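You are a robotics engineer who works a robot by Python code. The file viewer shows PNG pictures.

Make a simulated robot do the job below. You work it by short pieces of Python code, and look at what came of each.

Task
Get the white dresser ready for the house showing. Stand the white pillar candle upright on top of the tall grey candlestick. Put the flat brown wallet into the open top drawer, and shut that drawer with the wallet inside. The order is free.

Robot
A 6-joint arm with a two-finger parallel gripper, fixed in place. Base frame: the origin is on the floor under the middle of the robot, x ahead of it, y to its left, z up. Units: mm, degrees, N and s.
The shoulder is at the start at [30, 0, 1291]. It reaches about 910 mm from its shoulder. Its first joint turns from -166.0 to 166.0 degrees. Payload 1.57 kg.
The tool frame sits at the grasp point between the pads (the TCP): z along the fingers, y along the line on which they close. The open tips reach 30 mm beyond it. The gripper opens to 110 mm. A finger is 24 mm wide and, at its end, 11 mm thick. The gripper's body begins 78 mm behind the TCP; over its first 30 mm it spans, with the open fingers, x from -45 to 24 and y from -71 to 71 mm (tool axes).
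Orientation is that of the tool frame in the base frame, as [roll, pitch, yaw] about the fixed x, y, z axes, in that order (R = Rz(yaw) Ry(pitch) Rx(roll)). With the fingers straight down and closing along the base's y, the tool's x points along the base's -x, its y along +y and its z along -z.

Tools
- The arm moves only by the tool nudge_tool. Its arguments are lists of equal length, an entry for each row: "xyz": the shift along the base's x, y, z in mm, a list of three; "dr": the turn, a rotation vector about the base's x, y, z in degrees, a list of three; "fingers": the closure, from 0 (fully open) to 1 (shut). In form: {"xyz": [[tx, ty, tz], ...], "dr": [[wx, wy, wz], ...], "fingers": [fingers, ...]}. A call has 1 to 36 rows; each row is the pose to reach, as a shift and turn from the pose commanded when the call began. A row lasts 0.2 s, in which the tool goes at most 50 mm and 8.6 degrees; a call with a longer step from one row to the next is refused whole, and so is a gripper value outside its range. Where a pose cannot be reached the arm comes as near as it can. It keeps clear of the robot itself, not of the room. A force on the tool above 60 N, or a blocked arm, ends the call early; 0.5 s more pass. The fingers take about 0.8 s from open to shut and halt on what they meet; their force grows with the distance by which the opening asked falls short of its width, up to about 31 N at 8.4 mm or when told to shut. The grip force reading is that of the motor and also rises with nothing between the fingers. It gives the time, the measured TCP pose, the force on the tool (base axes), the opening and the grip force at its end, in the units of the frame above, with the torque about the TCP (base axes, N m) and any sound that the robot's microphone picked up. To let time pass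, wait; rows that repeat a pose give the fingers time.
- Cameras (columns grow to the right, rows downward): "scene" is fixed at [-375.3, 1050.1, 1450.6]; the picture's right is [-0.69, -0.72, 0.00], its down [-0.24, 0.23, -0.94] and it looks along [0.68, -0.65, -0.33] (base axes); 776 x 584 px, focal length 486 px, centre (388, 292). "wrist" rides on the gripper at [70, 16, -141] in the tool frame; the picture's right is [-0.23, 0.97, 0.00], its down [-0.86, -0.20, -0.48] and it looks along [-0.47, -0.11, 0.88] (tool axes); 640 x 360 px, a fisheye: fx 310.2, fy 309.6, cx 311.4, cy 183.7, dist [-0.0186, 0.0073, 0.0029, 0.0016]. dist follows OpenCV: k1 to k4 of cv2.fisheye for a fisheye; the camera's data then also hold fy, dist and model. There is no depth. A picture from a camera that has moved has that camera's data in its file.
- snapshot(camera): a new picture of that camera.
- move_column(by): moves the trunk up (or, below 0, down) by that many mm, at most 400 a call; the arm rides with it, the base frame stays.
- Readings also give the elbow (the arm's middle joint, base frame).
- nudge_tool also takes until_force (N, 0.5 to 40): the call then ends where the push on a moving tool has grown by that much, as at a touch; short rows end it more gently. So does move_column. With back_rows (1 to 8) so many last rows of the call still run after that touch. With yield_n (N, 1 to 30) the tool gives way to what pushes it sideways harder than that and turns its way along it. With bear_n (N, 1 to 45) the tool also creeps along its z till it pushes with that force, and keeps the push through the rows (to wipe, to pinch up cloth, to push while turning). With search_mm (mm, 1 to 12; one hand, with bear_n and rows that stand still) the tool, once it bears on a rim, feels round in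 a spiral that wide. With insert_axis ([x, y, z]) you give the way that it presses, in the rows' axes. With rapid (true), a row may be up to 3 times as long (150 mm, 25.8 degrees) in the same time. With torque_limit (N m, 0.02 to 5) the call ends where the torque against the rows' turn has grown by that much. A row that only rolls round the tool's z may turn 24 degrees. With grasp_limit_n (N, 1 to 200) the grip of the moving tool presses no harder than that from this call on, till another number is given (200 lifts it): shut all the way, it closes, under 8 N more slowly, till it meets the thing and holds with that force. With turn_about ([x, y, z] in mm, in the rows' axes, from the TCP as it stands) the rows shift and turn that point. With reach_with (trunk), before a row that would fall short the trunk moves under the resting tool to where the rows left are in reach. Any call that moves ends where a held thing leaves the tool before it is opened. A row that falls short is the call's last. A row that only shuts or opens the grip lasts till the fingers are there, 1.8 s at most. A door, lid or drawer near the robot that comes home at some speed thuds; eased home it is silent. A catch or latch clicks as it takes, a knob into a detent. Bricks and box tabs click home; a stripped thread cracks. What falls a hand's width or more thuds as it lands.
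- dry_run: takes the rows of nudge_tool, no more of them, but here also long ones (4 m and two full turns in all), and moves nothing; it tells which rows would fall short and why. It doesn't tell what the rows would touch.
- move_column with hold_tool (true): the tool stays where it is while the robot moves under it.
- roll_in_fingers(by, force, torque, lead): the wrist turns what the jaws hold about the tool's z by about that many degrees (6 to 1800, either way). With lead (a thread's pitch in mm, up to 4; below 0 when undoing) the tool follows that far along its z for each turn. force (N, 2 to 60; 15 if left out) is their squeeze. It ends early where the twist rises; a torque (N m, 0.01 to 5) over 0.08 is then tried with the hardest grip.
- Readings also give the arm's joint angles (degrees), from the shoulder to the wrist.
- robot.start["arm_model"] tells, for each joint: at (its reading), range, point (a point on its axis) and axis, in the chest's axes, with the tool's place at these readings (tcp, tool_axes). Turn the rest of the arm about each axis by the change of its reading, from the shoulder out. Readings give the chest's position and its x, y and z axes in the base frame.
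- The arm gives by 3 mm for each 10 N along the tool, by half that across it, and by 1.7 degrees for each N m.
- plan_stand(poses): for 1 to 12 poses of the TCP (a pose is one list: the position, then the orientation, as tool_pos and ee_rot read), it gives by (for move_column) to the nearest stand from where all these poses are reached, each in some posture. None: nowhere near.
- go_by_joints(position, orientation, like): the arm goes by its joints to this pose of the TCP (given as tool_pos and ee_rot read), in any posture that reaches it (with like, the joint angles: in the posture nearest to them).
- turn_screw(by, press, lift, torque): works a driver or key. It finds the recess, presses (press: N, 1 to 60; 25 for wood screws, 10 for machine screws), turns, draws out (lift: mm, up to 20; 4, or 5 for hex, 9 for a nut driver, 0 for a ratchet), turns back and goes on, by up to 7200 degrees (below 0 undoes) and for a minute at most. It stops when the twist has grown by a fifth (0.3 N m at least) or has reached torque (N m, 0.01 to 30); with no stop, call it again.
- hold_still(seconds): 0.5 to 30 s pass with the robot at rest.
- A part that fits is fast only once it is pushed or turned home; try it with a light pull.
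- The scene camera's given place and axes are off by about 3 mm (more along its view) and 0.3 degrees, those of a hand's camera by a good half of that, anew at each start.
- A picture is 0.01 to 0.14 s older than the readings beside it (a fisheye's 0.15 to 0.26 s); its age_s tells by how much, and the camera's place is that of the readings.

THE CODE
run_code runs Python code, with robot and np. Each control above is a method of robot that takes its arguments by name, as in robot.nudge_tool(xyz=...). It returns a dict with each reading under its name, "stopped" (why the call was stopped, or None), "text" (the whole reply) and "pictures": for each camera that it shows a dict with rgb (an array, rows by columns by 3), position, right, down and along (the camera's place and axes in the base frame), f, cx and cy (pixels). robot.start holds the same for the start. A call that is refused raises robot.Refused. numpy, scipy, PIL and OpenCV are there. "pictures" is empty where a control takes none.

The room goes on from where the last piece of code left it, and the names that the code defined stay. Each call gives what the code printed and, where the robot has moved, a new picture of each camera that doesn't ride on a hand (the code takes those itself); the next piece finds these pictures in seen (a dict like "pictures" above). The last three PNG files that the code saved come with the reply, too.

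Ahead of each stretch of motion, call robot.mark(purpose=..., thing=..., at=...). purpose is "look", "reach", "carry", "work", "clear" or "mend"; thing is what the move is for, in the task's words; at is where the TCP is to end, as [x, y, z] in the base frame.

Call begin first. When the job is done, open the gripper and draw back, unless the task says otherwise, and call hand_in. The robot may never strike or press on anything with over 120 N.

Request:
begin()

```text
The code runs in /workdir/runs/start0.
time: 0.0
tool_pos: [141.2, 391.0, 1540.6]
ee_rot: [179.8, 0.0, 179.9]
force: [0.4, 0.0, -0.4]
wrist_torque: [0.04, 0.03, 0.03]
width: 109.9
finger_force: 0.2
joint angles: [-74.2, 18.4, 0.0, 44.0, -72.3, 162.0, 1.9]
elbow: [68.1, 137.2, 1603.9]
trunk travel left (down, up): [-284.0, 306.0]
chest position: [-0.1, -0.6, 1289.8]
chest axes: [[1.0, 0.0, 0.0], [0.0, 1.0, 0.0], [0.0, 0.0, 1.0]]
at 0 s; pictures: scene
```

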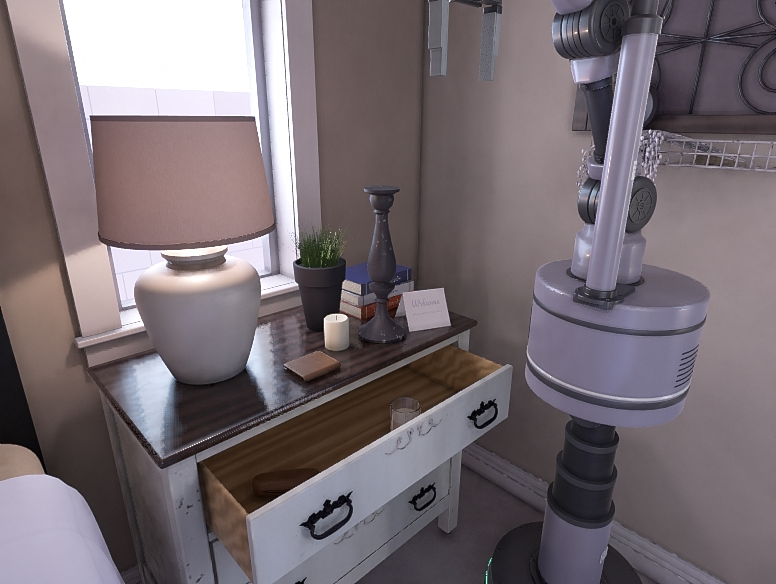

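```python
import numpy as np, cv2
from PIL import Image
st=robot.start
for k,v in st.items():
    if k!='pictures': print(k, v)
for k,p in st['pictures'].items():
    print(k,{a:b for a,b in p.items() if a!='rgb'})
s=robot.snapshot(camera='scene')['pictures']['scene']
w=robot.snapshot(camera='wrist')['pictures']['wrist']
print({a:b for a,b in w.items() if a!='rgb'})
Image.fromarray(w['rgb']).resize((1280,720),Image.LANCZOS).save('w0.png')
Image.fromarray(s['rgb'][170:420,240:520]).resize((1120,1000),Image.LANCZOS).save('s0.png')
Image.fromarray(s['rgb'][320:584,170:540]).resize((1110,792),Image.LANCZOS).save('s1.png')
```

```text
stopped None
text time: 0.0
tool_pos: [141.2, 391.0, 1540.6]
ee_rot: [179.8, 0.0, 179.9]
force: [0.4, 0.0, -0.4]
wrist_torque: [0.04, 0.03, 0.03]
width: 109.9
finger_force: 0.2
joint angles: [-74.2, 18.4, 0.0, 44.0, -72.3, 162.0, 1.9]
elbow: [68.1, 137.2, 1603.9]
trunk travel left (down, up): [-284.0, 306.0]
chest position: [-0.1, -0.6, 1289.8]
chest axes: [[1.0, 0.0, 0.0], [0.0, 1.0, 0.0], [0.0, 0.0, 1.0]]
time 0.0
tool_pos [141.2, 391.0, 1540.6]
ee_rot [179.8, 0.0, 179.9]
force [0.4, 0.0, -0.4]
wrist_torque [0.04, 0.03, 0.03]
width 109.9
finger_force 0.2
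joint angles [-74.2, 18.4, 0.0, 44.0, -72.3, 162.0, 1.9]
elbow [68.1, 137.2, 1603.9]
trunk travel left (down, up) [-284.0, 306.0]
chest position [-0.1, -0.6, 1289.8]
chest axes [[1.0, 0.0, 0.0], [0.0, 1.0, 0.0], [0.0, 0.0, 1.0]]
arm_model {'at': [-74.16, 18.38, 0.0, 43.97, -72.33, 161.96, 1.85], 'range': [[-164.0, 164.0], [-84.0, 118.0], [0.0, 0.0], [2.0, 147.0], [-164.0, 164.0], [-164.0, 164.0], [-172.0, 172.0]], 'point': [[30.0, 0.0, -161.9], [30.0, 0.0, 0.0], [38.9, 31.2, 97.7], [69.0, 137.4, 314.2], [88.9, 207.5, 393.6], [141.0, 391.1, 493.5], [140.9, 391.2, 423.5]], 'axis': [[0.0, 0.0, -1.0], [-0.962, 0.273, 0.0], [0.0, 0.0, 0.0], [-0.962, 0.273, 0.0], [0.2418, 0.8522, 0.464], [-0.0274, 0.8663, -0.4988], [-0.0006, 0.0016, -1.0]], 'slides': [False, False, False, False, False, False, False], 'tcp': [140.8, 391.5, 250.5], 'tool_axes': [[-1.0, 0.001, 0.0006], [0.001, 1.0, 0.0016], [-0.0006, 0.0016, -1.0]]}
scene {'position': array([-375.3, 1050.1, 1450.6]), 'right': array([-0.6919, -0.722 ,  0.    ]), 'down': array([-0.2405,  0.2304, -0.9429]), 'along': array([ 0.6808, -0.6524, -0.333 ]), 'f': 485.6, 'cx': 388.0, 'cy': 292.0, 'age_s': 0.043}
wrist {'position': array([  71.4,  407. , 1682.2]), 'right': array([0.2276, 0.9737, 0.0012]), 'down': array([ 0.8547, -0.2003,  0.4788]), 'along': array([ 0.4665, -0.1079, -0.8779]), 'f': 310.2, 'cx': 311.4, 'cy': 183.7, 'fy': 309.6, 'dist': array([-0.0186,  0.0073,  0.0029,  0.0016]), 'model': 'fisheye', 'age_s': 0.183}
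{'position': array([  71.4,  407. , 1682.2]), 'right': array([0.2276, 0.9737, 0.0012]), 'down': array([ 0.8547, -0.2003,  0.4788]), 'along': array([ 0.4665, -0.1079, -0.8779]), 'f': 310.2, 'cx': 311.4, 'cy': 183.7, 'fy': 309.6, 'dist': array([-0.0186,  0.0073,  0.0029,  0.0016]), 'model': 'fisheye', 'age_s': 0.183}
at 0 s; pictures: w0.png, s0.png, s1.png
```

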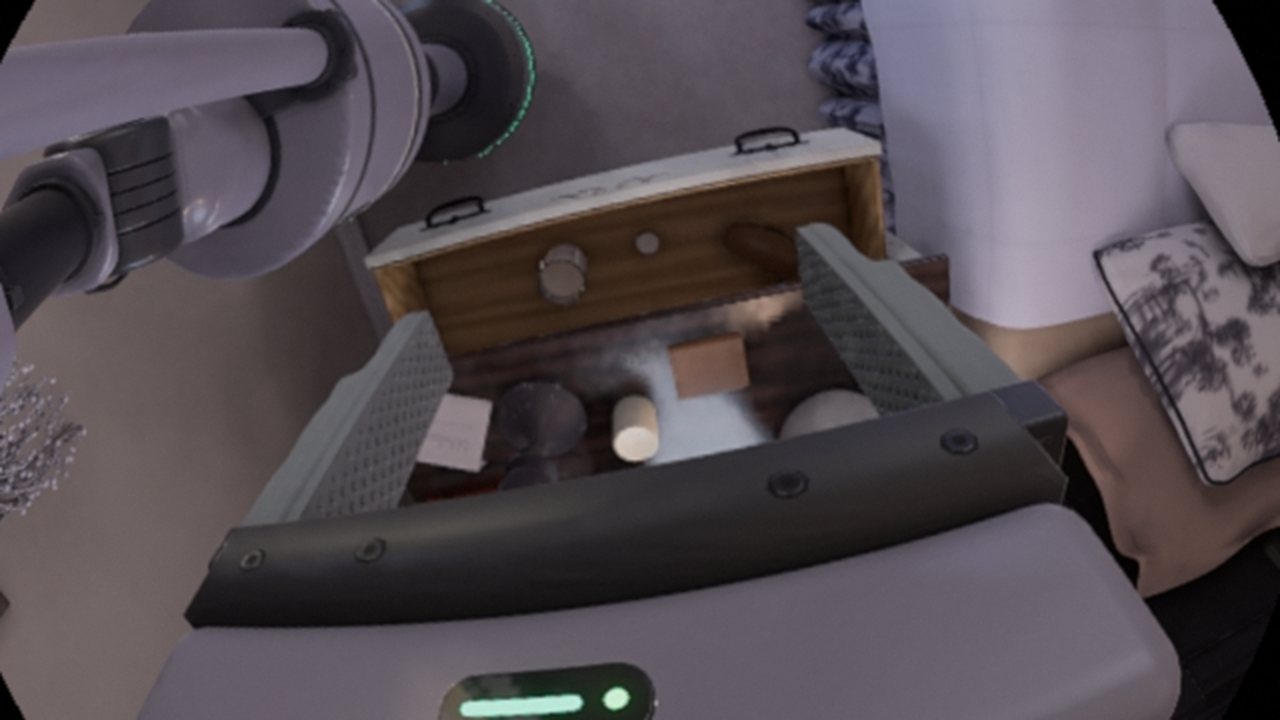

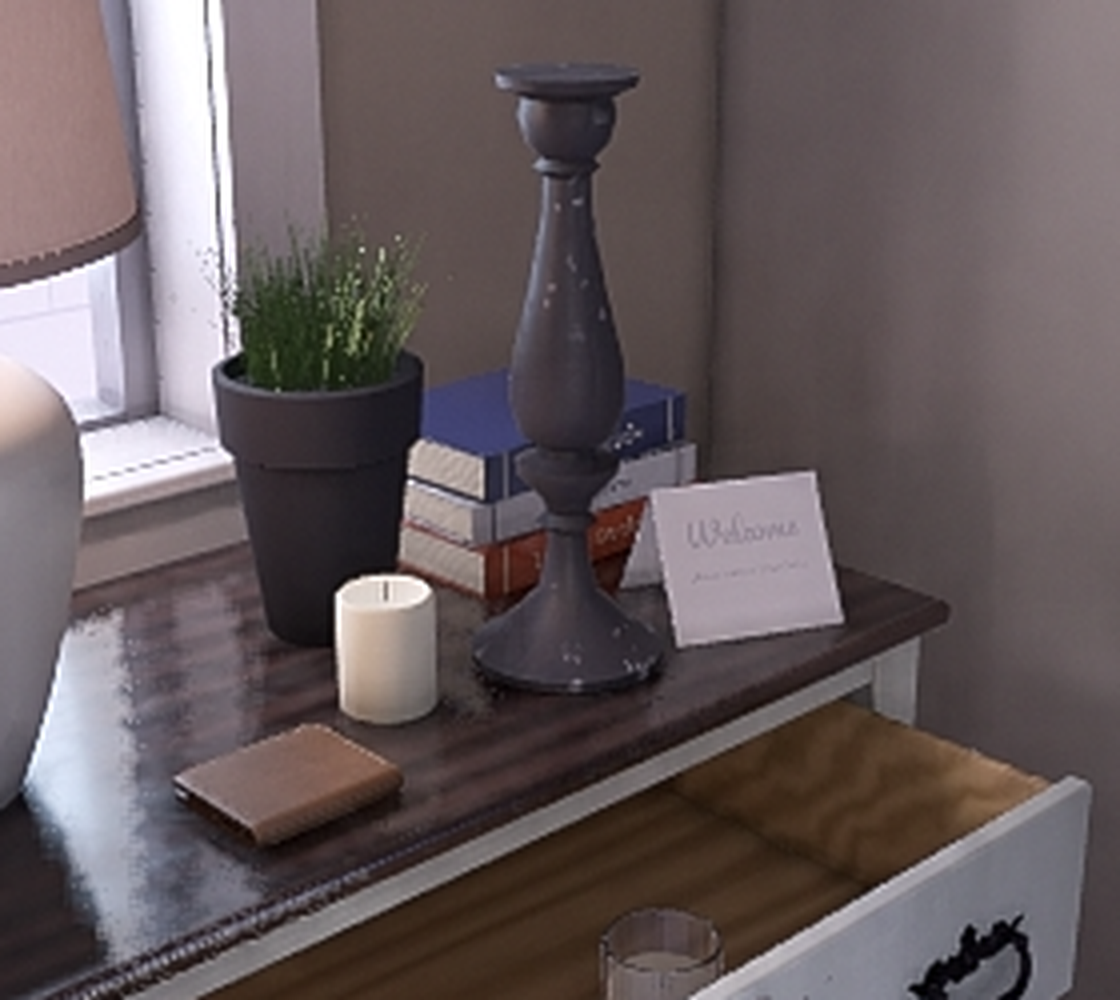

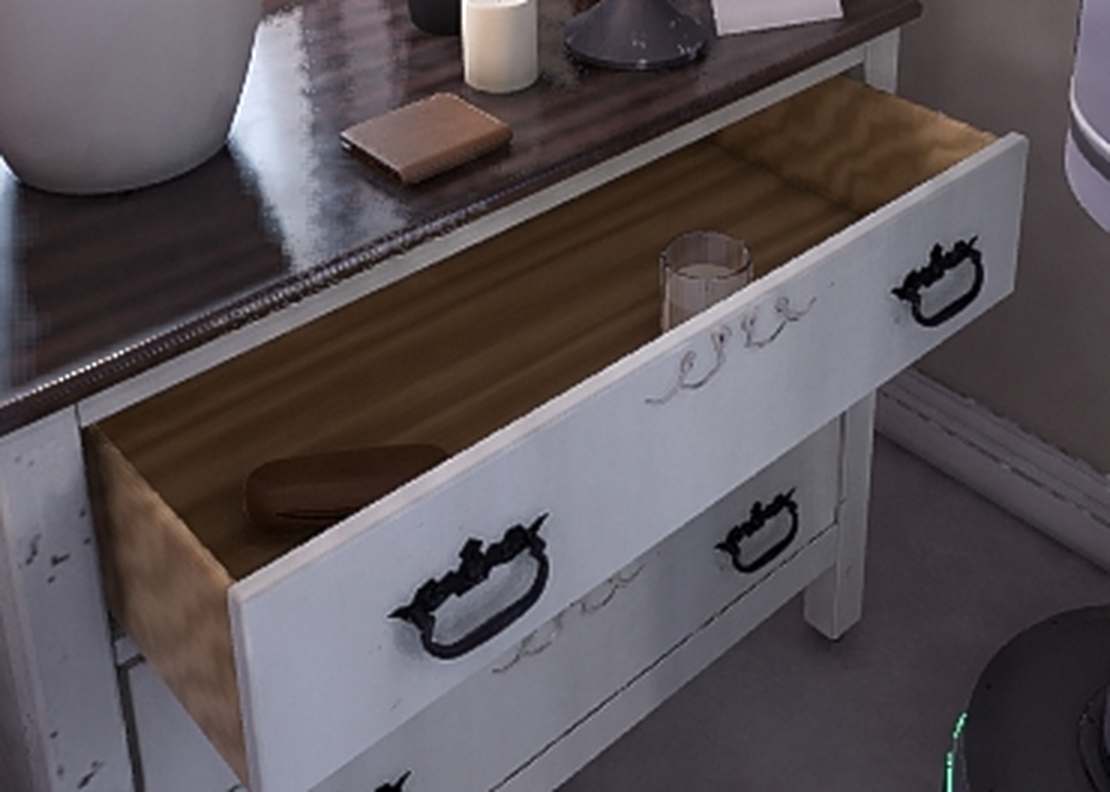

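```python
from scipy.spatial.transform import Rotation as Rot
def ray(c,u,v):
    if c.get('model')=='fisheye':
        K=np.array([[c['f'],0,c['cx']],[0,c['fy'],c['cy']],[0,0,1.]])
        xy=cv2.fisheye.undistortPoints(np.array([[[u,v]]],float),K,np.array(c['dist'],float))[0,0]
    else:
        xy=[(u-c['cx'])/c['f'],(v-c['cy'])/c['f']]
    d=xy[0]*np.array(c['right'])+xy[1]*np.array(c['down'])+np.array(c['along'])
    return np.array(c['position'],float),d/np.linalg.norm(d)
def proj(c,P):
    P=np.atleast_2d(np.array(P,float))-c['position']
    X=np.stack([P@c['right'],P@c['down'],P@c['along']],1)
    if c.get('model')=='fisheye':
        r=np.hypot(X[:,0],X[:,1]); th=np.arctan2(r,X[:,2]); k=c['dist']
        td=th*(1+k[0]*th**2+k[1]*th**4+k[2]*th**6+k[3]*th**8)
        return np.stack([c['f']*td*X[:,0]/r+c['cx'],c['fy']*td*X[:,1]/r+c['cy']],1)
    return np.stack([c['f']*X[:,0]/X[:,2]+c['cx'],c['f']*X[:,1]/X[:,2]+c['cy']],1)
def tri(*obs):
    A=np.zeros((3,3));b=np.zeros(3);L=[]
    for c,u,v in obs:
        o,d=ray(c,u,v);M=np.eye(3)-np.outer(d,d);A+=M;b+=M@o;L.append((o,M))
    p=np.linalg.solve(A,b)
    return p.round(1),[round(float(np.linalg.norm(M@(p-o))),1) for o,M in L]
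def onz(c,u,v,z):
    o,d=ray(c,u,v);return (o+d*(z-o[2])/d[2]).round(1)
def crop(c,x0,y0,x1,y1,k,name,gain=1.0,gamma=1.0,pts=None,grid=10):
    a=c['rgb'][y0:y1,x0:x1].astype(float)/255
    a=(np.clip(a*gain,0,1)**gamma*255).astype(np.uint8)
    a=cv2.resize(a,None,fx=k,fy=k,interpolation=cv2.INTER_CUBIC)
    a=np.ascontiguousarray(a)
    if grid:
        for x in range((x0//grid+1)*grid,x1,grid):
            X=int((x-x0+.5)*k); cv2.line(a,(X,0),(X,8),(255,255,0),1); cv2.putText(a,str(x),(X-12,20),0,0.38,(255,255,0),1)
        for y in range((y0//grid+1)*grid,y1,grid):
            Y=int((y-y0+.5)*k); cv2.line(a,(0,Y),(8,Y),(255,255,0),1); cv2.putText(a,str(y),(10,Y+4),0,0.38,(255,255,0),1)
    if pts is not None:
        for u,v in pts:
            cv2.circle(a,(int((u-x0+.5)*k),int((v-y0+.5)*k)),2,(0,255,0),-1)
    Image.fromarray(a).save(name)
s0,w0=s,w
crop(w0,230,140,390,250,7,'a.png',gamma=0.8)
crop(s0,275,300,415,390,8,'b.png',gamma=0.8)
crop(w0,170,50,490,190,4,'c.png',gamma=0.7,grid=20)
```

```text
at 0 s; pictures: a.png, b.png, c.png
```

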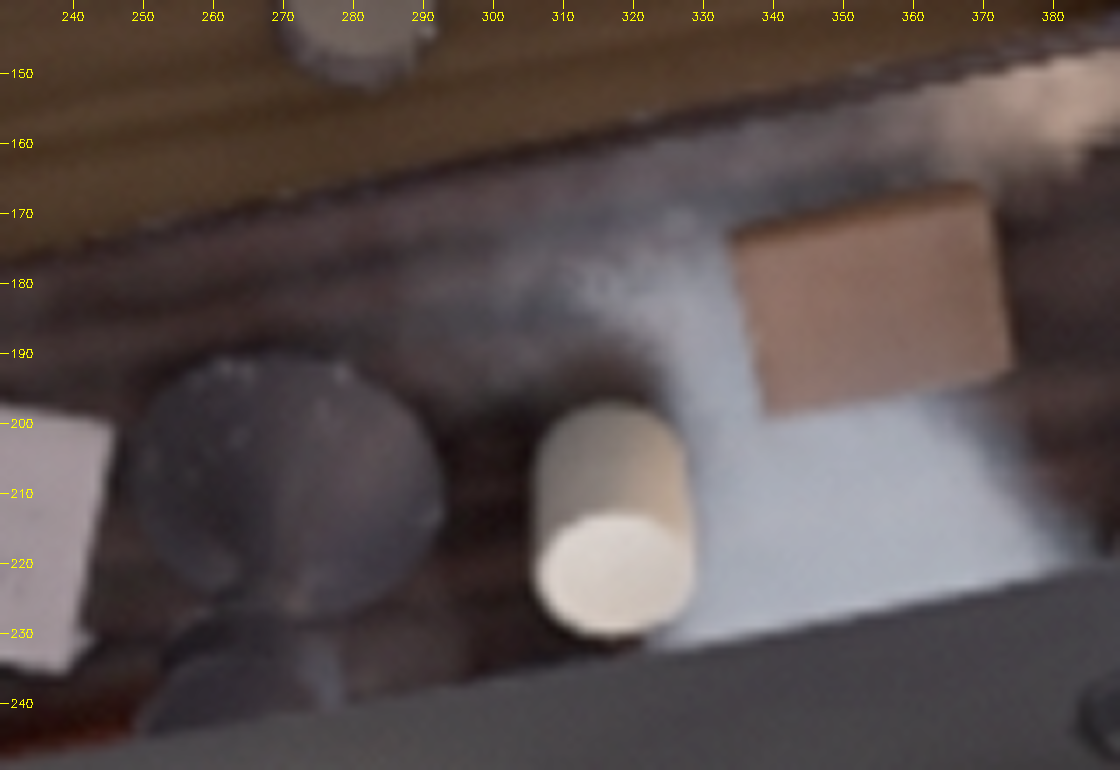

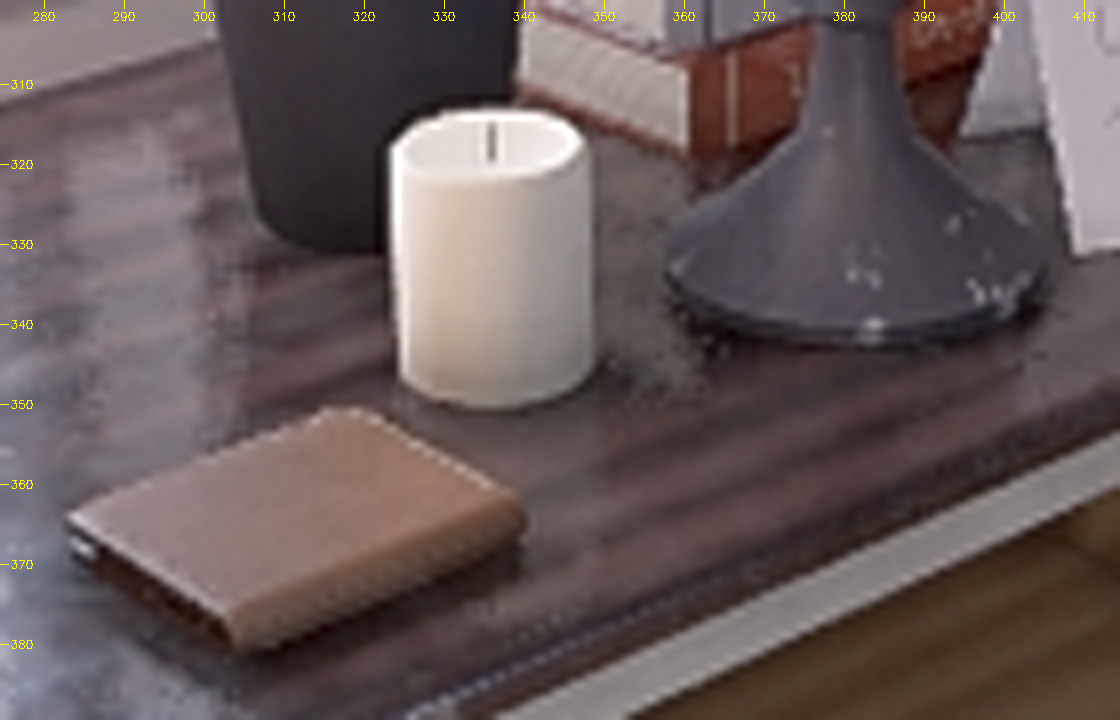

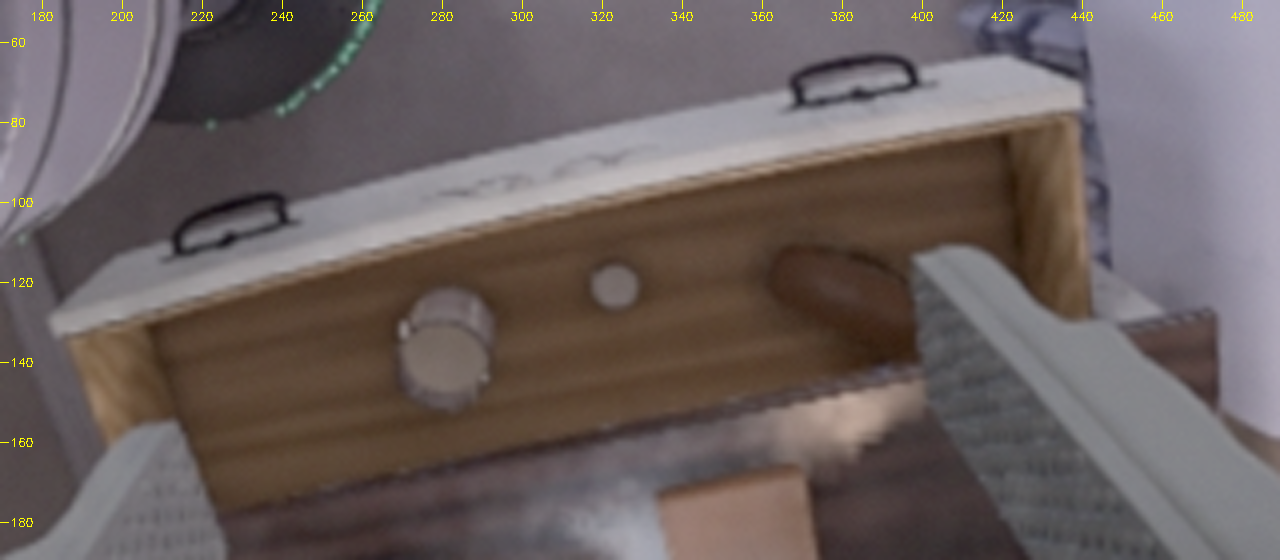

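```python
print('wallet back+y',tri((s0,282.5,364.5),(w0,374.3,192)))
print('wallet back-y',tri((s0,317,349.8),(w0,339,199.5)))
print('wallet front-y',tri((s0,339.5,361.5),(w0,333.5,174)))
print('wallet front+y',tri((s0,303.5,376.5),(w0,370.5,168)))
print('candle top',tri((s0,335.6,317.5),(w0,317.3,221.6)))
print('candle bot',tri((s0,336.7,345),(w0,316.5,206.5)))
print('stick base',tri((s0,382,332.5),(w0,270.5,209)))
print('drawer front top +y',tri((s0,247,516),(w0,440,73)))
print('drawer front top -y',tri((s0,512,366),(w0,182,130)))
print('top corner +y',tri((s0,161,461),(w0,473.5,127)))
print('glass',tri((s0,405,404),(w0,280,140)))
crop(s0,345,170,425,250,10,'a.png',gamma=0.7)
crop(s0,70,330,330,584,4,'b.png',gamma=0.7,grid=20)
crop(s0,380,290,540,470,6,'c.png',gamma=0.7,grid=20)
```

```text
wallet back+y (array([576. , 492.2, 878.6]), [6.3, 6.3])
wallet back-y (array([578.2, 383.1, 880.2]), [8.8, 8.8])
wallet front-y (array([486.5, 382.6, 881.3]), [7.1, 7.1])
wallet front+y (array([490.2, 490.5, 880.1]), [4.6, 4.6])
candle top (array([595. , 308.3, 946.3]), [6.3, 6.3])
candle bot (array([595.5, 307.3, 863.9]), [6.7, 6.7])
stick base (array([568.9, 162.7, 866.2]), [5.1, 5.1])
drawer front top +y (array([266.5, 762.5, 802.7]), [8.0, 8.0])
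drawer front top -y (array([262.9, -55.2, 795.8]), [5.5, 5.5])
top corner +y (array([434. , 838.1, 862.2]), [7.5, 7.5])
glass (array([400.4, 232.4, 733.2]), [8.3, 8.3])
at 0 s; pictures: a.png, b.png, c.png
```

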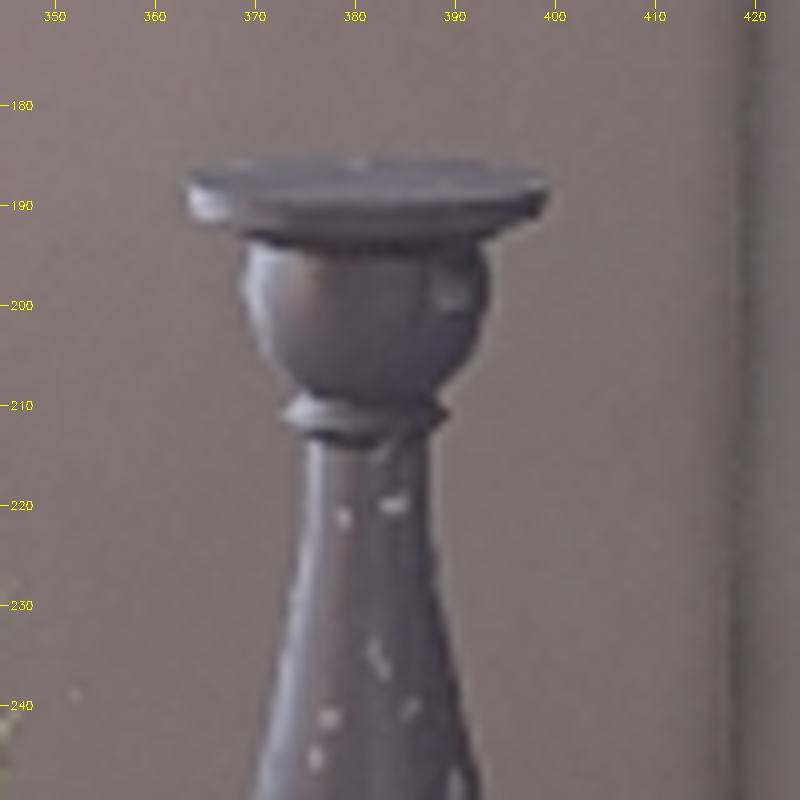

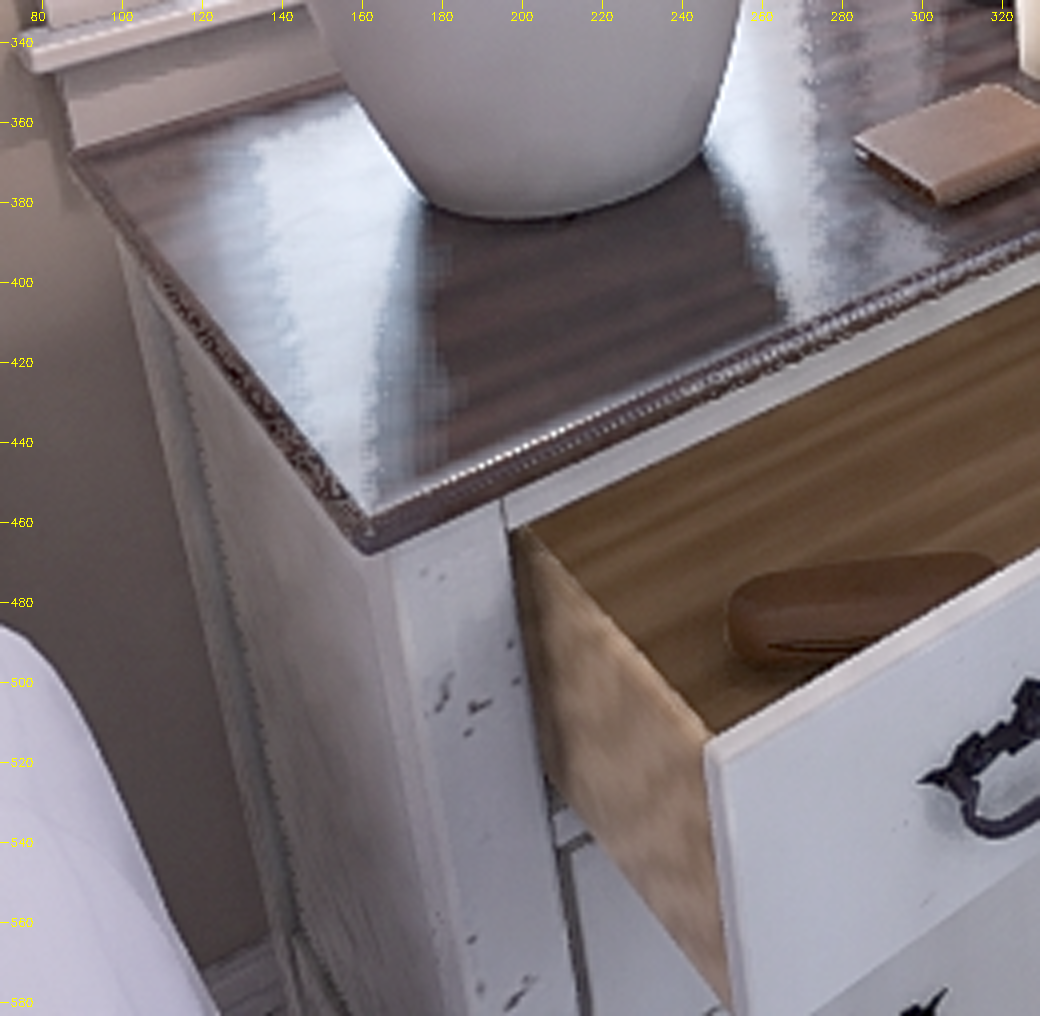

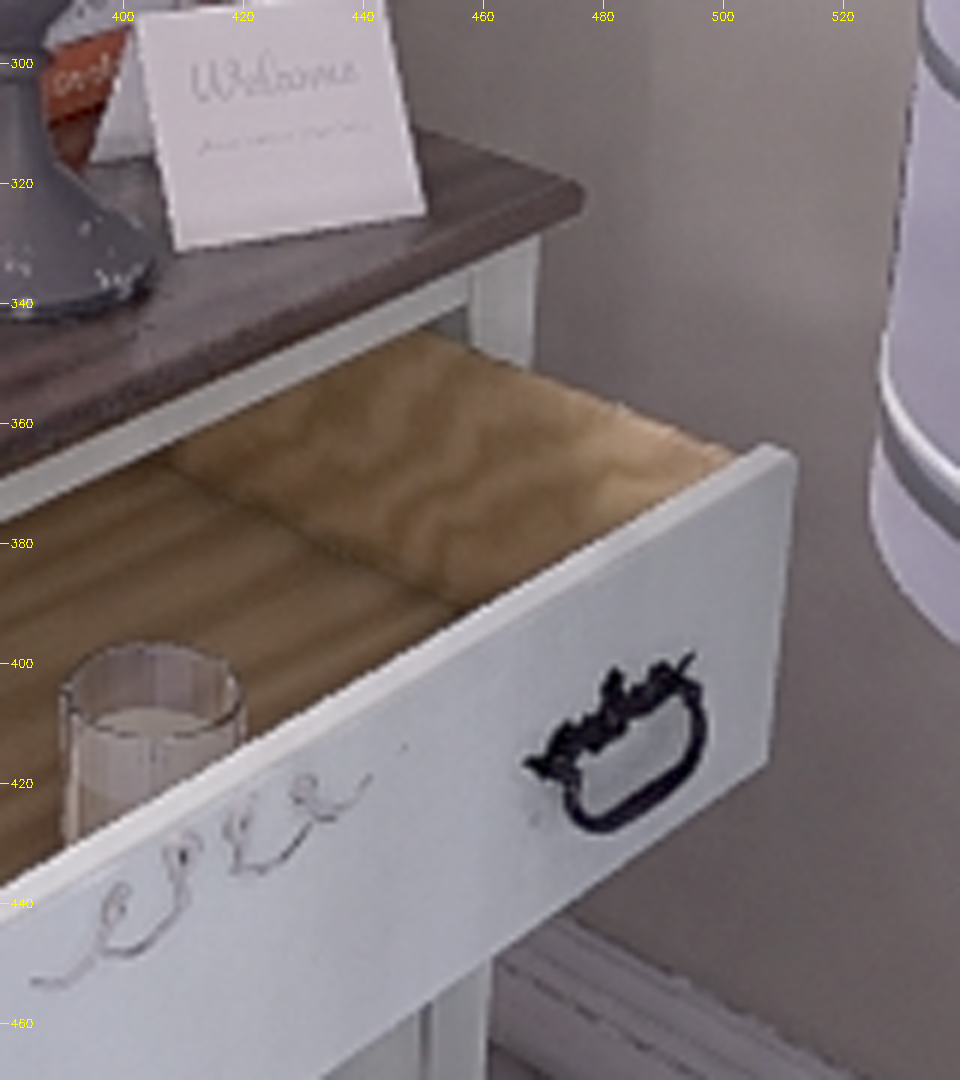

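```python
from scipy.optimize import least_squares
ZT=863
def circ(P):
    P=np.array(P)[:,:2]
    r=least_squares(lambda q:np.hypot(*(P-q[:2]).T)-q[2],[*P.mean(0),50]);return r.x.round(1),r.fun.round(1)
print('lamp base',circ([onz(s0,u,v,ZT) for u,v in [(177,380.5),(188,383.5),(200,384),(213,382.5),(225,379),(237,373),(245,367.5)]]))
def zat(c,u,v,xy):
    o,d=ray(c,u,v); t=((np.array(xy)-o[:2])@d[:2])/(d[:2]@d[:2]); p=o+t*d; return p.round(1), round(np.linalg.norm(p[:2]-xy),1)
print('stick top',zat(s0,381.2,187.7,(569,163)),zat(s0,363.2,187.7,(569,163)),zat(s0,399.2,187.7,(569,163)))
print('stick belly',zat(s0,367.3,266,(569,163)),zat(s0,396,266,(569,163)))
print('candle r',zat(s0,323.2,319,(595,308)),zat(s0,348.3,319,(595,308)))
print('pot',circ([onz(s0,u,v,ZT) for u,v in [(307,327),(311,330),(317,331.2),(322,331)]]))
# drawer floor: line where far side wall meets floor
for u,v in [(408,367),(456,391.5)]:
    o,d=ray(s0,u,v); print('floor',(o+d*(-35-o[1])/d[1]).round(1))
print('front bottom -y',tri((s0,507.3,417.3),(w0,197.5,113)))
crop(s0,70,90,360,400,3,'a.png',gamma=0.9,grid=20)
```

```text
lamp base (array([735.1, 614.8,  92.4]), array([-0.4, -0.1,  0.5,  1. , -0.3, -2.1,  1.4]))
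stick top (array([ 572.4,  166.7, 1284. ]), np.float64(5.0)) (array([ 603.2,  202.5, 1284.3]), np.float64(52.3)) (array([ 539.1,  133.1, 1284.1]), np.float64(42.3))
stick belly (array([ 598.4,  196.5, 1070.2]), np.float64(44.6)) (array([ 544.3,  138.1, 1069.8]), np.float64(35.1))
candle r (array([617.9, 340. , 946.8]), np.float64(39.3)) (array([577.4, 286.1, 943.4]), np.float64(28.1))
pot (array([745.9, 259. ,  41. ]), array([ 0.1, -0.4,  0.5, -0.3]))
floor [657.1 -35.  647.3]
floor [446.1 -35.  642.2]
front bottom -y (array([256.8, -54.3, 629.6]), [9.8, 9.8])
at 0 s; pictures: a.png
```

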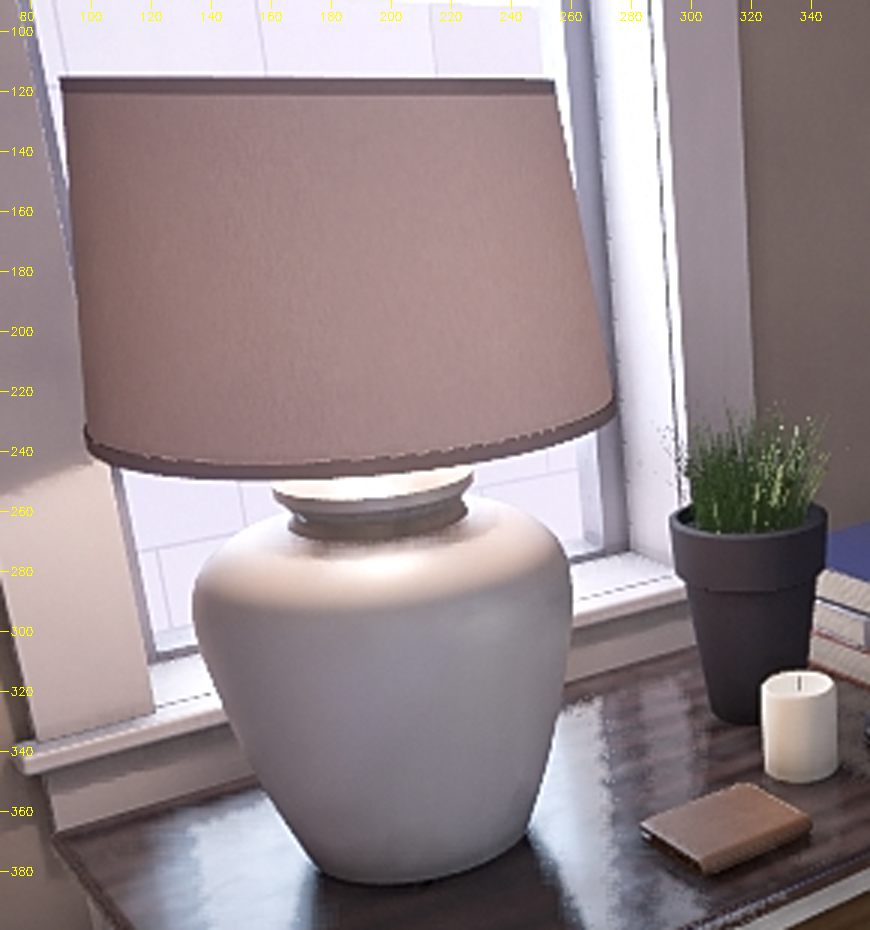

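```python
L=(735,615)
for u,v in [(98,238),(274,227),(90,116),(255,117),(134,290),(260,285)]: print('lamp',zat(s0,u,v,L))
ZF=645
print('glass base',onz(w0,282.5,131,ZF),'tealight',onz(w0,323,121,ZF+15))
print('case',[onz(w0,u,v,ZF+25) for u,v in [(361,120),(368,110),(385,113),(398,118),(398,137),(378,132)]])
print('case s',[onz(s0,u,v,ZF+25) for u,v in [(251,485),(270,496),(262,473),(312,468),(319,472)]])
print('floor corners w',onz(w0,207,130,ZF),onz(w0,421,83,ZF))
print('top edge',[onz(w0,u,v,ZT-8) for u,v in [(230,176.5),(280,165.5),(320,156.5),(380,143.5),(460,128.5)]])
print('front inner top',[onz(w0,u,v,800) for u,v in [(200,129.5),(260,112),(320,98),(400,82)]])
print('front outer top',[onz(s0,u,v,800) for u,v in [(247,516),(380,441),(512,366)]])
print('front inner top s',[onz(s0,u,v,800) for u,v in [(246,513.5),(380,437.5),(507,363.5)]])
am=st['arm_model']
def fk(q,chest=None):
    R=np.eye(3);t=np.zeros(3);pts=[]
    for i in range(7):
        p=np.array(am['point'][i]);pts.append(R@p+t)
        a=np.array(am['axis'][i],float)
        if np.linalg.norm(a)<.5: continue
        Ri=Rot.from_rotvec(a/np.linalg.norm(a)*np.radians(q[i]-am['at'][i])).as_matrix()
        t=t+R@(p-Ri@p);R=R@Ri
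    c=np.array([0,0,1290.]) if chest is None else np.array(chest)
    return R@np.array(am['tcp'])+t+c,R@np.array(am['tool_axes']).T,np.array(pts)+c
def Rtool(z,x):
    z=np.array(z,float);z/=np.linalg.norm(z);x=np.array(x,float);x-=z*(x@z);x/=np.linalg.norm(x)
    return np.stack([x,np.cross(z,x),z],1)
def eul(R): return Rot.from_matrix(R).as_euler('xyz',degrees=True)
def ik(p,R,q0,chest=None):
    idx=[0,1,3,4,5,6]
    def f(x):
        q=np.zeros(7);q[idx]=x;P,Rr,_=fk(q,chest)
        return np.r_[P-p,Rot.from_matrix(Rr@R.T).as_rotvec()*300]
    r=least_squares(f,np.array(q0)[idx]);q=np.zeros(7);q[idx]=r.x
    return q,np.linalg.norm(r.fun)
q0=st['joint angles']
sd=lambda a:np.sin(np.radians(a));cd=lambda a:np.cos(np.radians(a))
for name,p,R in [('wal15 +Y',(533,437,893),Rtool((0,sd(15),-cd(15)),(0,1,0))),('wal20 +Y',(533,437,893),Rtool((0,sd(20),-cd(20)),(0,1,0))),('wal10 +Y',(533,437,893),Rtool((0,sd(10),-cd(10)),(0,1,0))),
   ('wal15 -Y',(533,437,893),Rtool((0,sd(15),-cd(15)),(0,-1,0))),
   ('drawer',(370,440,680),Rtool((sd(15),0,-cd(15)),(1,0,0))),('drawer2',(370,100,680),Rtool((sd(15),0,-cd(15)),(1,0,0))),
   ('candle',(595,308,915),Rtool((sd(40),0,-cd(40)),(-1,0,0))),('stick',(569,163,1335),Rtool((sd(40),0,-cd(40)),(-1,0,0)))]:
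    q,e=ik(np.array(p),R,q0);print(name,q.round(0),round(e,1),fk(q)[2][[3,5]].round(0).tolist(), robot.plan_stand(poses=[[*p,*eul(R)]])['text'])
```

```text
lamp (array([ 775. ,  796.7, 1216.4]), np.float64(186.1))
lamp (array([ 640.5,  454. , 1210.7]), np.float64(186.7))
lamp (array([ 772.6,  768.2, 1459. ]), np.float64(157.8))
lamp (array([ 654.4,  471.6, 1457.9]), np.float64(164.5))
lamp (array([ 770. ,  747.6, 1089.4]), np.float64(137.1))
lamp (array([ 667.8,  489.9, 1066.1]), np.float64(142.0))
glass base [392.7 228.5 645. ] tealight [384.9 375.8 660. ]
case [array([406.1, 504.1, 670. ]), array([375.7, 534. , 670. ]), array([397.8, 590.7, 670. ]), array([424.6, 634.1, 670. ]), array([495.1, 625.2, 670. ]), array([461.8, 555.8, 670. ])]
case s [array([485.4, 656.2, 670. ]), array([425.4, 643.1, 670. ]), array([503.6, 617.7, 670. ]), array([436.7, 522.7, 670. ]), array([413.8, 518.9, 670. ])]
floor corners w [318.  -40.4 645. ] [320.2 741.8 645. ]
top edge [array([429.3,  67.6, 855. ]), array([430. , 228.9, 855. ]), array([428.8, 350.2, 855. ]), array([426.8, 529.3, 855. ]), array([427.9, 786.8, 855. ])]
front inner top [array([273.2,   4.4, 800. ]), array([270.5, 205.8, 800. ]), array([271.3, 386.9, 800. ]), array([269.7, 627. , 800. ])]
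front outer top [array([277.7, 765. , 800. ]), array([271.2, 454.4, 800. ]), array([262.7, -44. , 800. ])]
front inner top s [array([284.1, 763.5, 800. ]), array([280.2, 446.1, 800. ]), array([280.8, -46.7, 800. ])]
wal15 +Y [-37.  86.   0.  38.   2.  56. 102.] 0.0 [[307.0, 206.0, 1277.0], [533.0, 374.0, 1128.0]] by: -100.0
wal20 +Y [-35.  84.   0.  45.  12.  49.  95.] 0.0 [[312.0, 199.0, 1291.0], [533.0, 354.0, 1121.0]] by: -100.0
wal10 +Y [-38.  91.   0.  27.  -8.  66. 105.] 0.0 [[300.0, 212.0, 1249.0], [533.0, 395.0, 1132.0]] by: None
wal15 -Y [ -37.   86.    0.   38.  211.  -56. -229.] 0.0 [[307.0, 206.0, 1277.0], [533.0, 374.0, 1128.0]] by: -100.0
drawer [-58. 105.   0.  43. -37.  31. 255.] 0.0 [[201.0, 272.0, 1164.0], [307.0, 440.0, 915.0]] by: -200.0
drawer2 [-20.  94.   0. 101.  19. -34. 199.] 0.0 [[350.0, 115.0, 1230.0], [307.0, 100.0, 915.0]] by: 0.0
candle [ -37.   71.    0.   82. -113.   28.  131.] 0.0 [[299.0, 202.0, 1367.0], [439.0, 308.0, 1101.0]] by: -100.0
stick [-23.  13.   0. 101. -38.  37.  34.] 0.0 [[133.0, 44.0, 1617.0], [413.0, 163.0, 1521.0]] by: 0.0
at 0 s; pictures: scene
```

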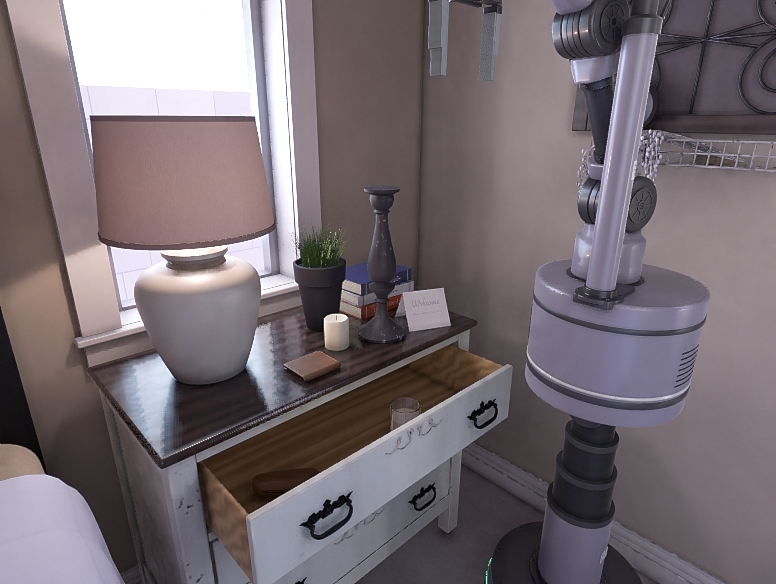

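```python
from scipy.spatial.transform import Slerp
from scipy.interpolate import CubicSpline, PchipInterpolator
def RofE(e): return Rot.from_euler('xyz',e,degrees=True).as_matrix()
cur={'p':np.array(st['tool_pos'],float),'R':RofE(st['ee_rot']),'f':0.0,'q':st['joint angles'],'chest':st['chest position']}
def path(wps,v=40,w=6.5,start=None,ease=True):
    """wps: list of (p,R,f); smooth path through them; v mm/row, w deg/row peak"""
    c=start or cur
    P=np.array([c['p']]+[np.array(a[0],float) for a in wps]);Rs=[c['R']]+[a[1] for a in wps];F=np.array([c['f']]+[a[2] for a in wps])
    rv=np.array([Rot.from_matrix(R@c['R'].T).as_rotvec() for R in Rs])
    seg=[max(np.linalg.norm(P[i+1]-P[i])/v,np.degrees(Rot.from_matrix(Rs[i+1]@Rs[i].T).magnitude())/w,1e-3) for i in range(len(wps))]
    T=np.r_[0,np.cumsum(seg)]
    ip=PchipInterpolator(T,np.c_[P,rv,F]) if len(T)>2 else (lambda t:np.stack([np.interp(t,T,col) for col in np.c_[P,rv,F].T],1))
    tt=np.linspace(0,T[-1],800);X=ip(tt)
    ds=np.maximum(np.linalg.norm(np.diff(X[:,:3],axis=0),axis=1)/v,np.degrees(np.linalg.norm(np.diff(X[:,3:6],axis=0),axis=1))/w)+1e-9
    S=np.r_[0,np.cumsum(ds)]
    n=int(np.ceil(S[-1]+(2 if ease else 0)))
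    wt=np.ones(n)
    if ease and n>=4: wt[0]=wt[-1]=0.3;wt[1]=wt[-2]=0.7
    s=np.cumsum(wt)/wt.sum()*S[-1]
    X=ip(np.interp(s,S,tt))
    return [(x[:3],Rot.from_rotvec(x[3:6]).as_matrix()@c['R'],float(np.clip(x[6],0,1))) for x in X]
def rows(pl):
    return dict(xyz=[(p-cur['p']).round(2).tolist() for p,R,f in pl],dr=[np.degrees(Rot.from_matrix(R@cur['R'].T).as_rotvec()).round(3).tolist() for p,R,f in pl],fingers=[round(f,3) for p,R,f in pl])
def sim(pl,q=None,chest=None,every=2):
    q=np.array(cur['q'] if q is None else q,float);chest=cur['chest'] if chest is None else chest
    for i,(p,R,f) in enumerate(pl):
        qn,e=ik(p,R,q,chest);dq=np.abs(qn-q).max();q=qn
        if i%every==0 or i==len(pl)-1: print(i,p.round(0),q.round(0),'dq',round(dq),'err',round(e,1),'elb/wr',fk(q,chest)[2][[3,5]].round(0).tolist())
    return q
def upd(r):
    cur['q']=r['joint angles'];cur['chest']=r['chest position'];cur['last']=r
def go(pl,**kw):
    r=robot.nudge_tool(**rows(pl),**kw);upd(r)
    if r['stopped']:
        cur['p']=np.array(r['tool_pos'],float);cur['R']=RofE(r['ee_rot']);cur['f']=pl[-1][2]
    else:
        cur['p'],cur['R'],cur['f']=pl[-1][0].copy(),pl[-1][1].copy(),pl[-1][2]
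    print(r['text']);print('cmd',cur['p'].round(1),eul(cur['R']).round(1),'stopped',r['stopped'])
    return r
Rc=Rtool((sd(30),0,-cd(30)),(-1,0,0))
pl=path([((530,308,1030),Rc,0)])
print(len(pl));q=sim(pl)
print(robot.dry_run(**rows(pl))['text'])
pl2=[((530,308,1030),Rc,0),((595,308,915),Rc,0),((560,308,1100),Rc,0),((540,280,1360),Rc,0),((569,163,1370),Rc,0),((569,163,1335),Rc,0)]
pl2=[(np.array(a,float),b,c) for a,b,c in pl2]
sim(pl2,q,every=1)
print(robot.dry_run(**rows(pl2))['text'])
```

```text
19
0 [ 148.  390. 1532.] [-73.  17.   0.  48. -65. 153.   9.] dq 9 err 0.0 elb/wr [[68.0, 128.0, 1608.0], [146.0, 389.0, 1775.0]]
2 [ 187.  381. 1481.] [-70.  12.   0.  66. -48. 126.  24.] dq 13 err 0.0 elb/wr [[67.0, 98.0, 1618.0], [172.0, 381.0, 1723.0]]
4 [ 233.  371. 1420.] [-65.  10.   0.  80. -40. 106.  32.] dq 10 err 0.0 elb/wr [[69.0, 84.0, 1622.0], [203.0, 371.0, 1662.0]]
6 [ 278.  362. 1360.] [-61.  10.   0.  90. -35.  89.  37.] dq 8 err 0.0 elb/wr [[78.0, 84.0, 1621.0], [234.0, 361.0, 1599.0]]
8 [ 324.  352. 1300.] [-56.  13.   0.  98. -33.  73.  42.] dq 8 err 0.0 elb/wr [[93.0, 95.0, 1615.0], [265.0, 352.0, 1536.0]]
10 [ 370.  342. 1240.] [-52.  19.   0. 102. -34.  58.  48.] dq 7 err 0.0 elb/wr [[118.0, 113.0, 1604.0], [296.0, 342.0, 1472.0]]
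12 [ 416.  332. 1180.] [-48.  26.   0. 105. -37.  44.  55.] dq 6 err 0.0 elb/wr [[151.0, 134.0, 1584.0], [328.0, 332.0, 1407.0]]
14 [ 461.  323. 1120.] [-44.  34.   0. 104. -46.  33.  67.] dq 6 err 0.0 elb/wr [[190.0, 156.0, 1553.0], [360.0, 323.0, 1341.0]]
16 [ 507.  313. 1060.] [-41.  44.   0. 100. -61.  26.  83.] dq 9 err 0.0 elb/wr [[230.0, 173.0, 1511.0], [392.0, 313.0, 1274.0]]
18 [ 530.  308. 1030.] [-39.  49.   0.  97. -71.  24.  92.] dq 3 err 0.0 elb/wr [[250.0, 179.0, 1485.0], [408.0, 308.0, 1240.0]]
every row is in reach
0 [ 530.  308. 1030.] [-39.  49.   0.  97. -71.  24.  92.] dq 0 err 0.0 elb/wr [[250.0, 179.0, 1485.0], [408.0, 308.0, 1240.0]]
1 [595. 308. 915.] [-35.  71.   0.  76. -70.  21.  89.] dq 21 err 0.0 elb/wr [[305.0, 191.0, 1370.0], [473.0, 308.0, 1125.0]]
2 [ 560.  308. 1100.] [-37.  44.   0.  92. -51.  30.  66.] dq 27 err 0.0 elb/wr [[241.0, 159.0, 1511.0], [439.0, 308.0, 1310.0]]
3 [ 540.  280. 1360.] [-36.  22.   0.  79. -39.  65.  26.] dq 39 err 0.0 elb/wr [[161.0, 94.0, 1595.0], [419.0, 280.0, 1570.0]]
4 [ 569.  163. 1370.] [-21.  16.   0.  85. -30.  59.  12.] dq 15 err 0.0 elb/wr [[152.0, 47.0, 1609.0], [448.0, 163.0, 1580.0]]
5 [ 569.  163. 1335.] [-21.  17.   0.  91. -29.  52.  16.] dq 7 err 0.0 elb/wr [[156.0, 49.0, 1607.0], [448.0, 163.0, 1545.0]]
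every row is in reach
at 0 s; pictures: scene
```

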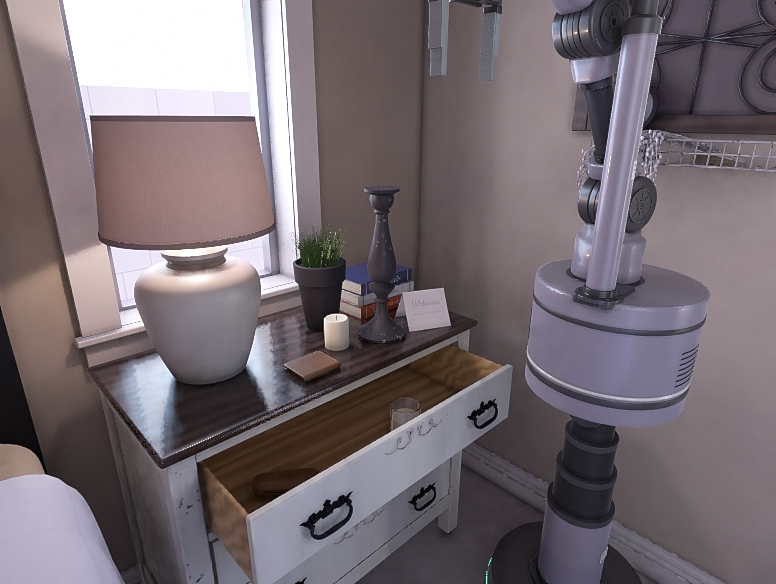

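```python
robot.mark(purpose='reach',thing='white pillar candle',at=[595,308,915])
r=go(pl)
w1=robot.snapshot(camera='wrist')['pictures']['wrist'];s1=robot.snapshot(camera='scene')['pictures']['scene']
crop(w1,0,0,640,360,2,'a.png',gamma=0.8,grid=20)
crop(s1,260,100,500,400,4,'b.png',gamma=0.8,grid=20)
```

```text
time: 4.2
tool_pos: [530.0, 310.3, 1030.5]
ee_rot: [-179.9, 29.6, 179.7]
force: [0.4, 0.2, -0.3]
wrist_torque: [0.0, -0.02, 0.01]
width: 109.9
finger_force: 0.0
joint angles: [-39.2, 49.5, 0.0, 97.0, -68.5, 24.0, 90.3]
elbow: [251.9, 179.7, 1485.5]
joints allow a turn about the tool's z of: [80.0, -260.0]
trunk travel left (down, up): [-284.0, 306.0]
chest position: [-0.1, -0.5, 1289.8]
chest axes: [[1.0, 0.0, 0.0], [0.0, 1.0, -0.0001], [0.0, 0.0001, 1.0]]
cmd [ 530.  308. 1030.] [-180.   30. -180.] stopped None
at 4 s; pictures: scene, a.png, b.png
```

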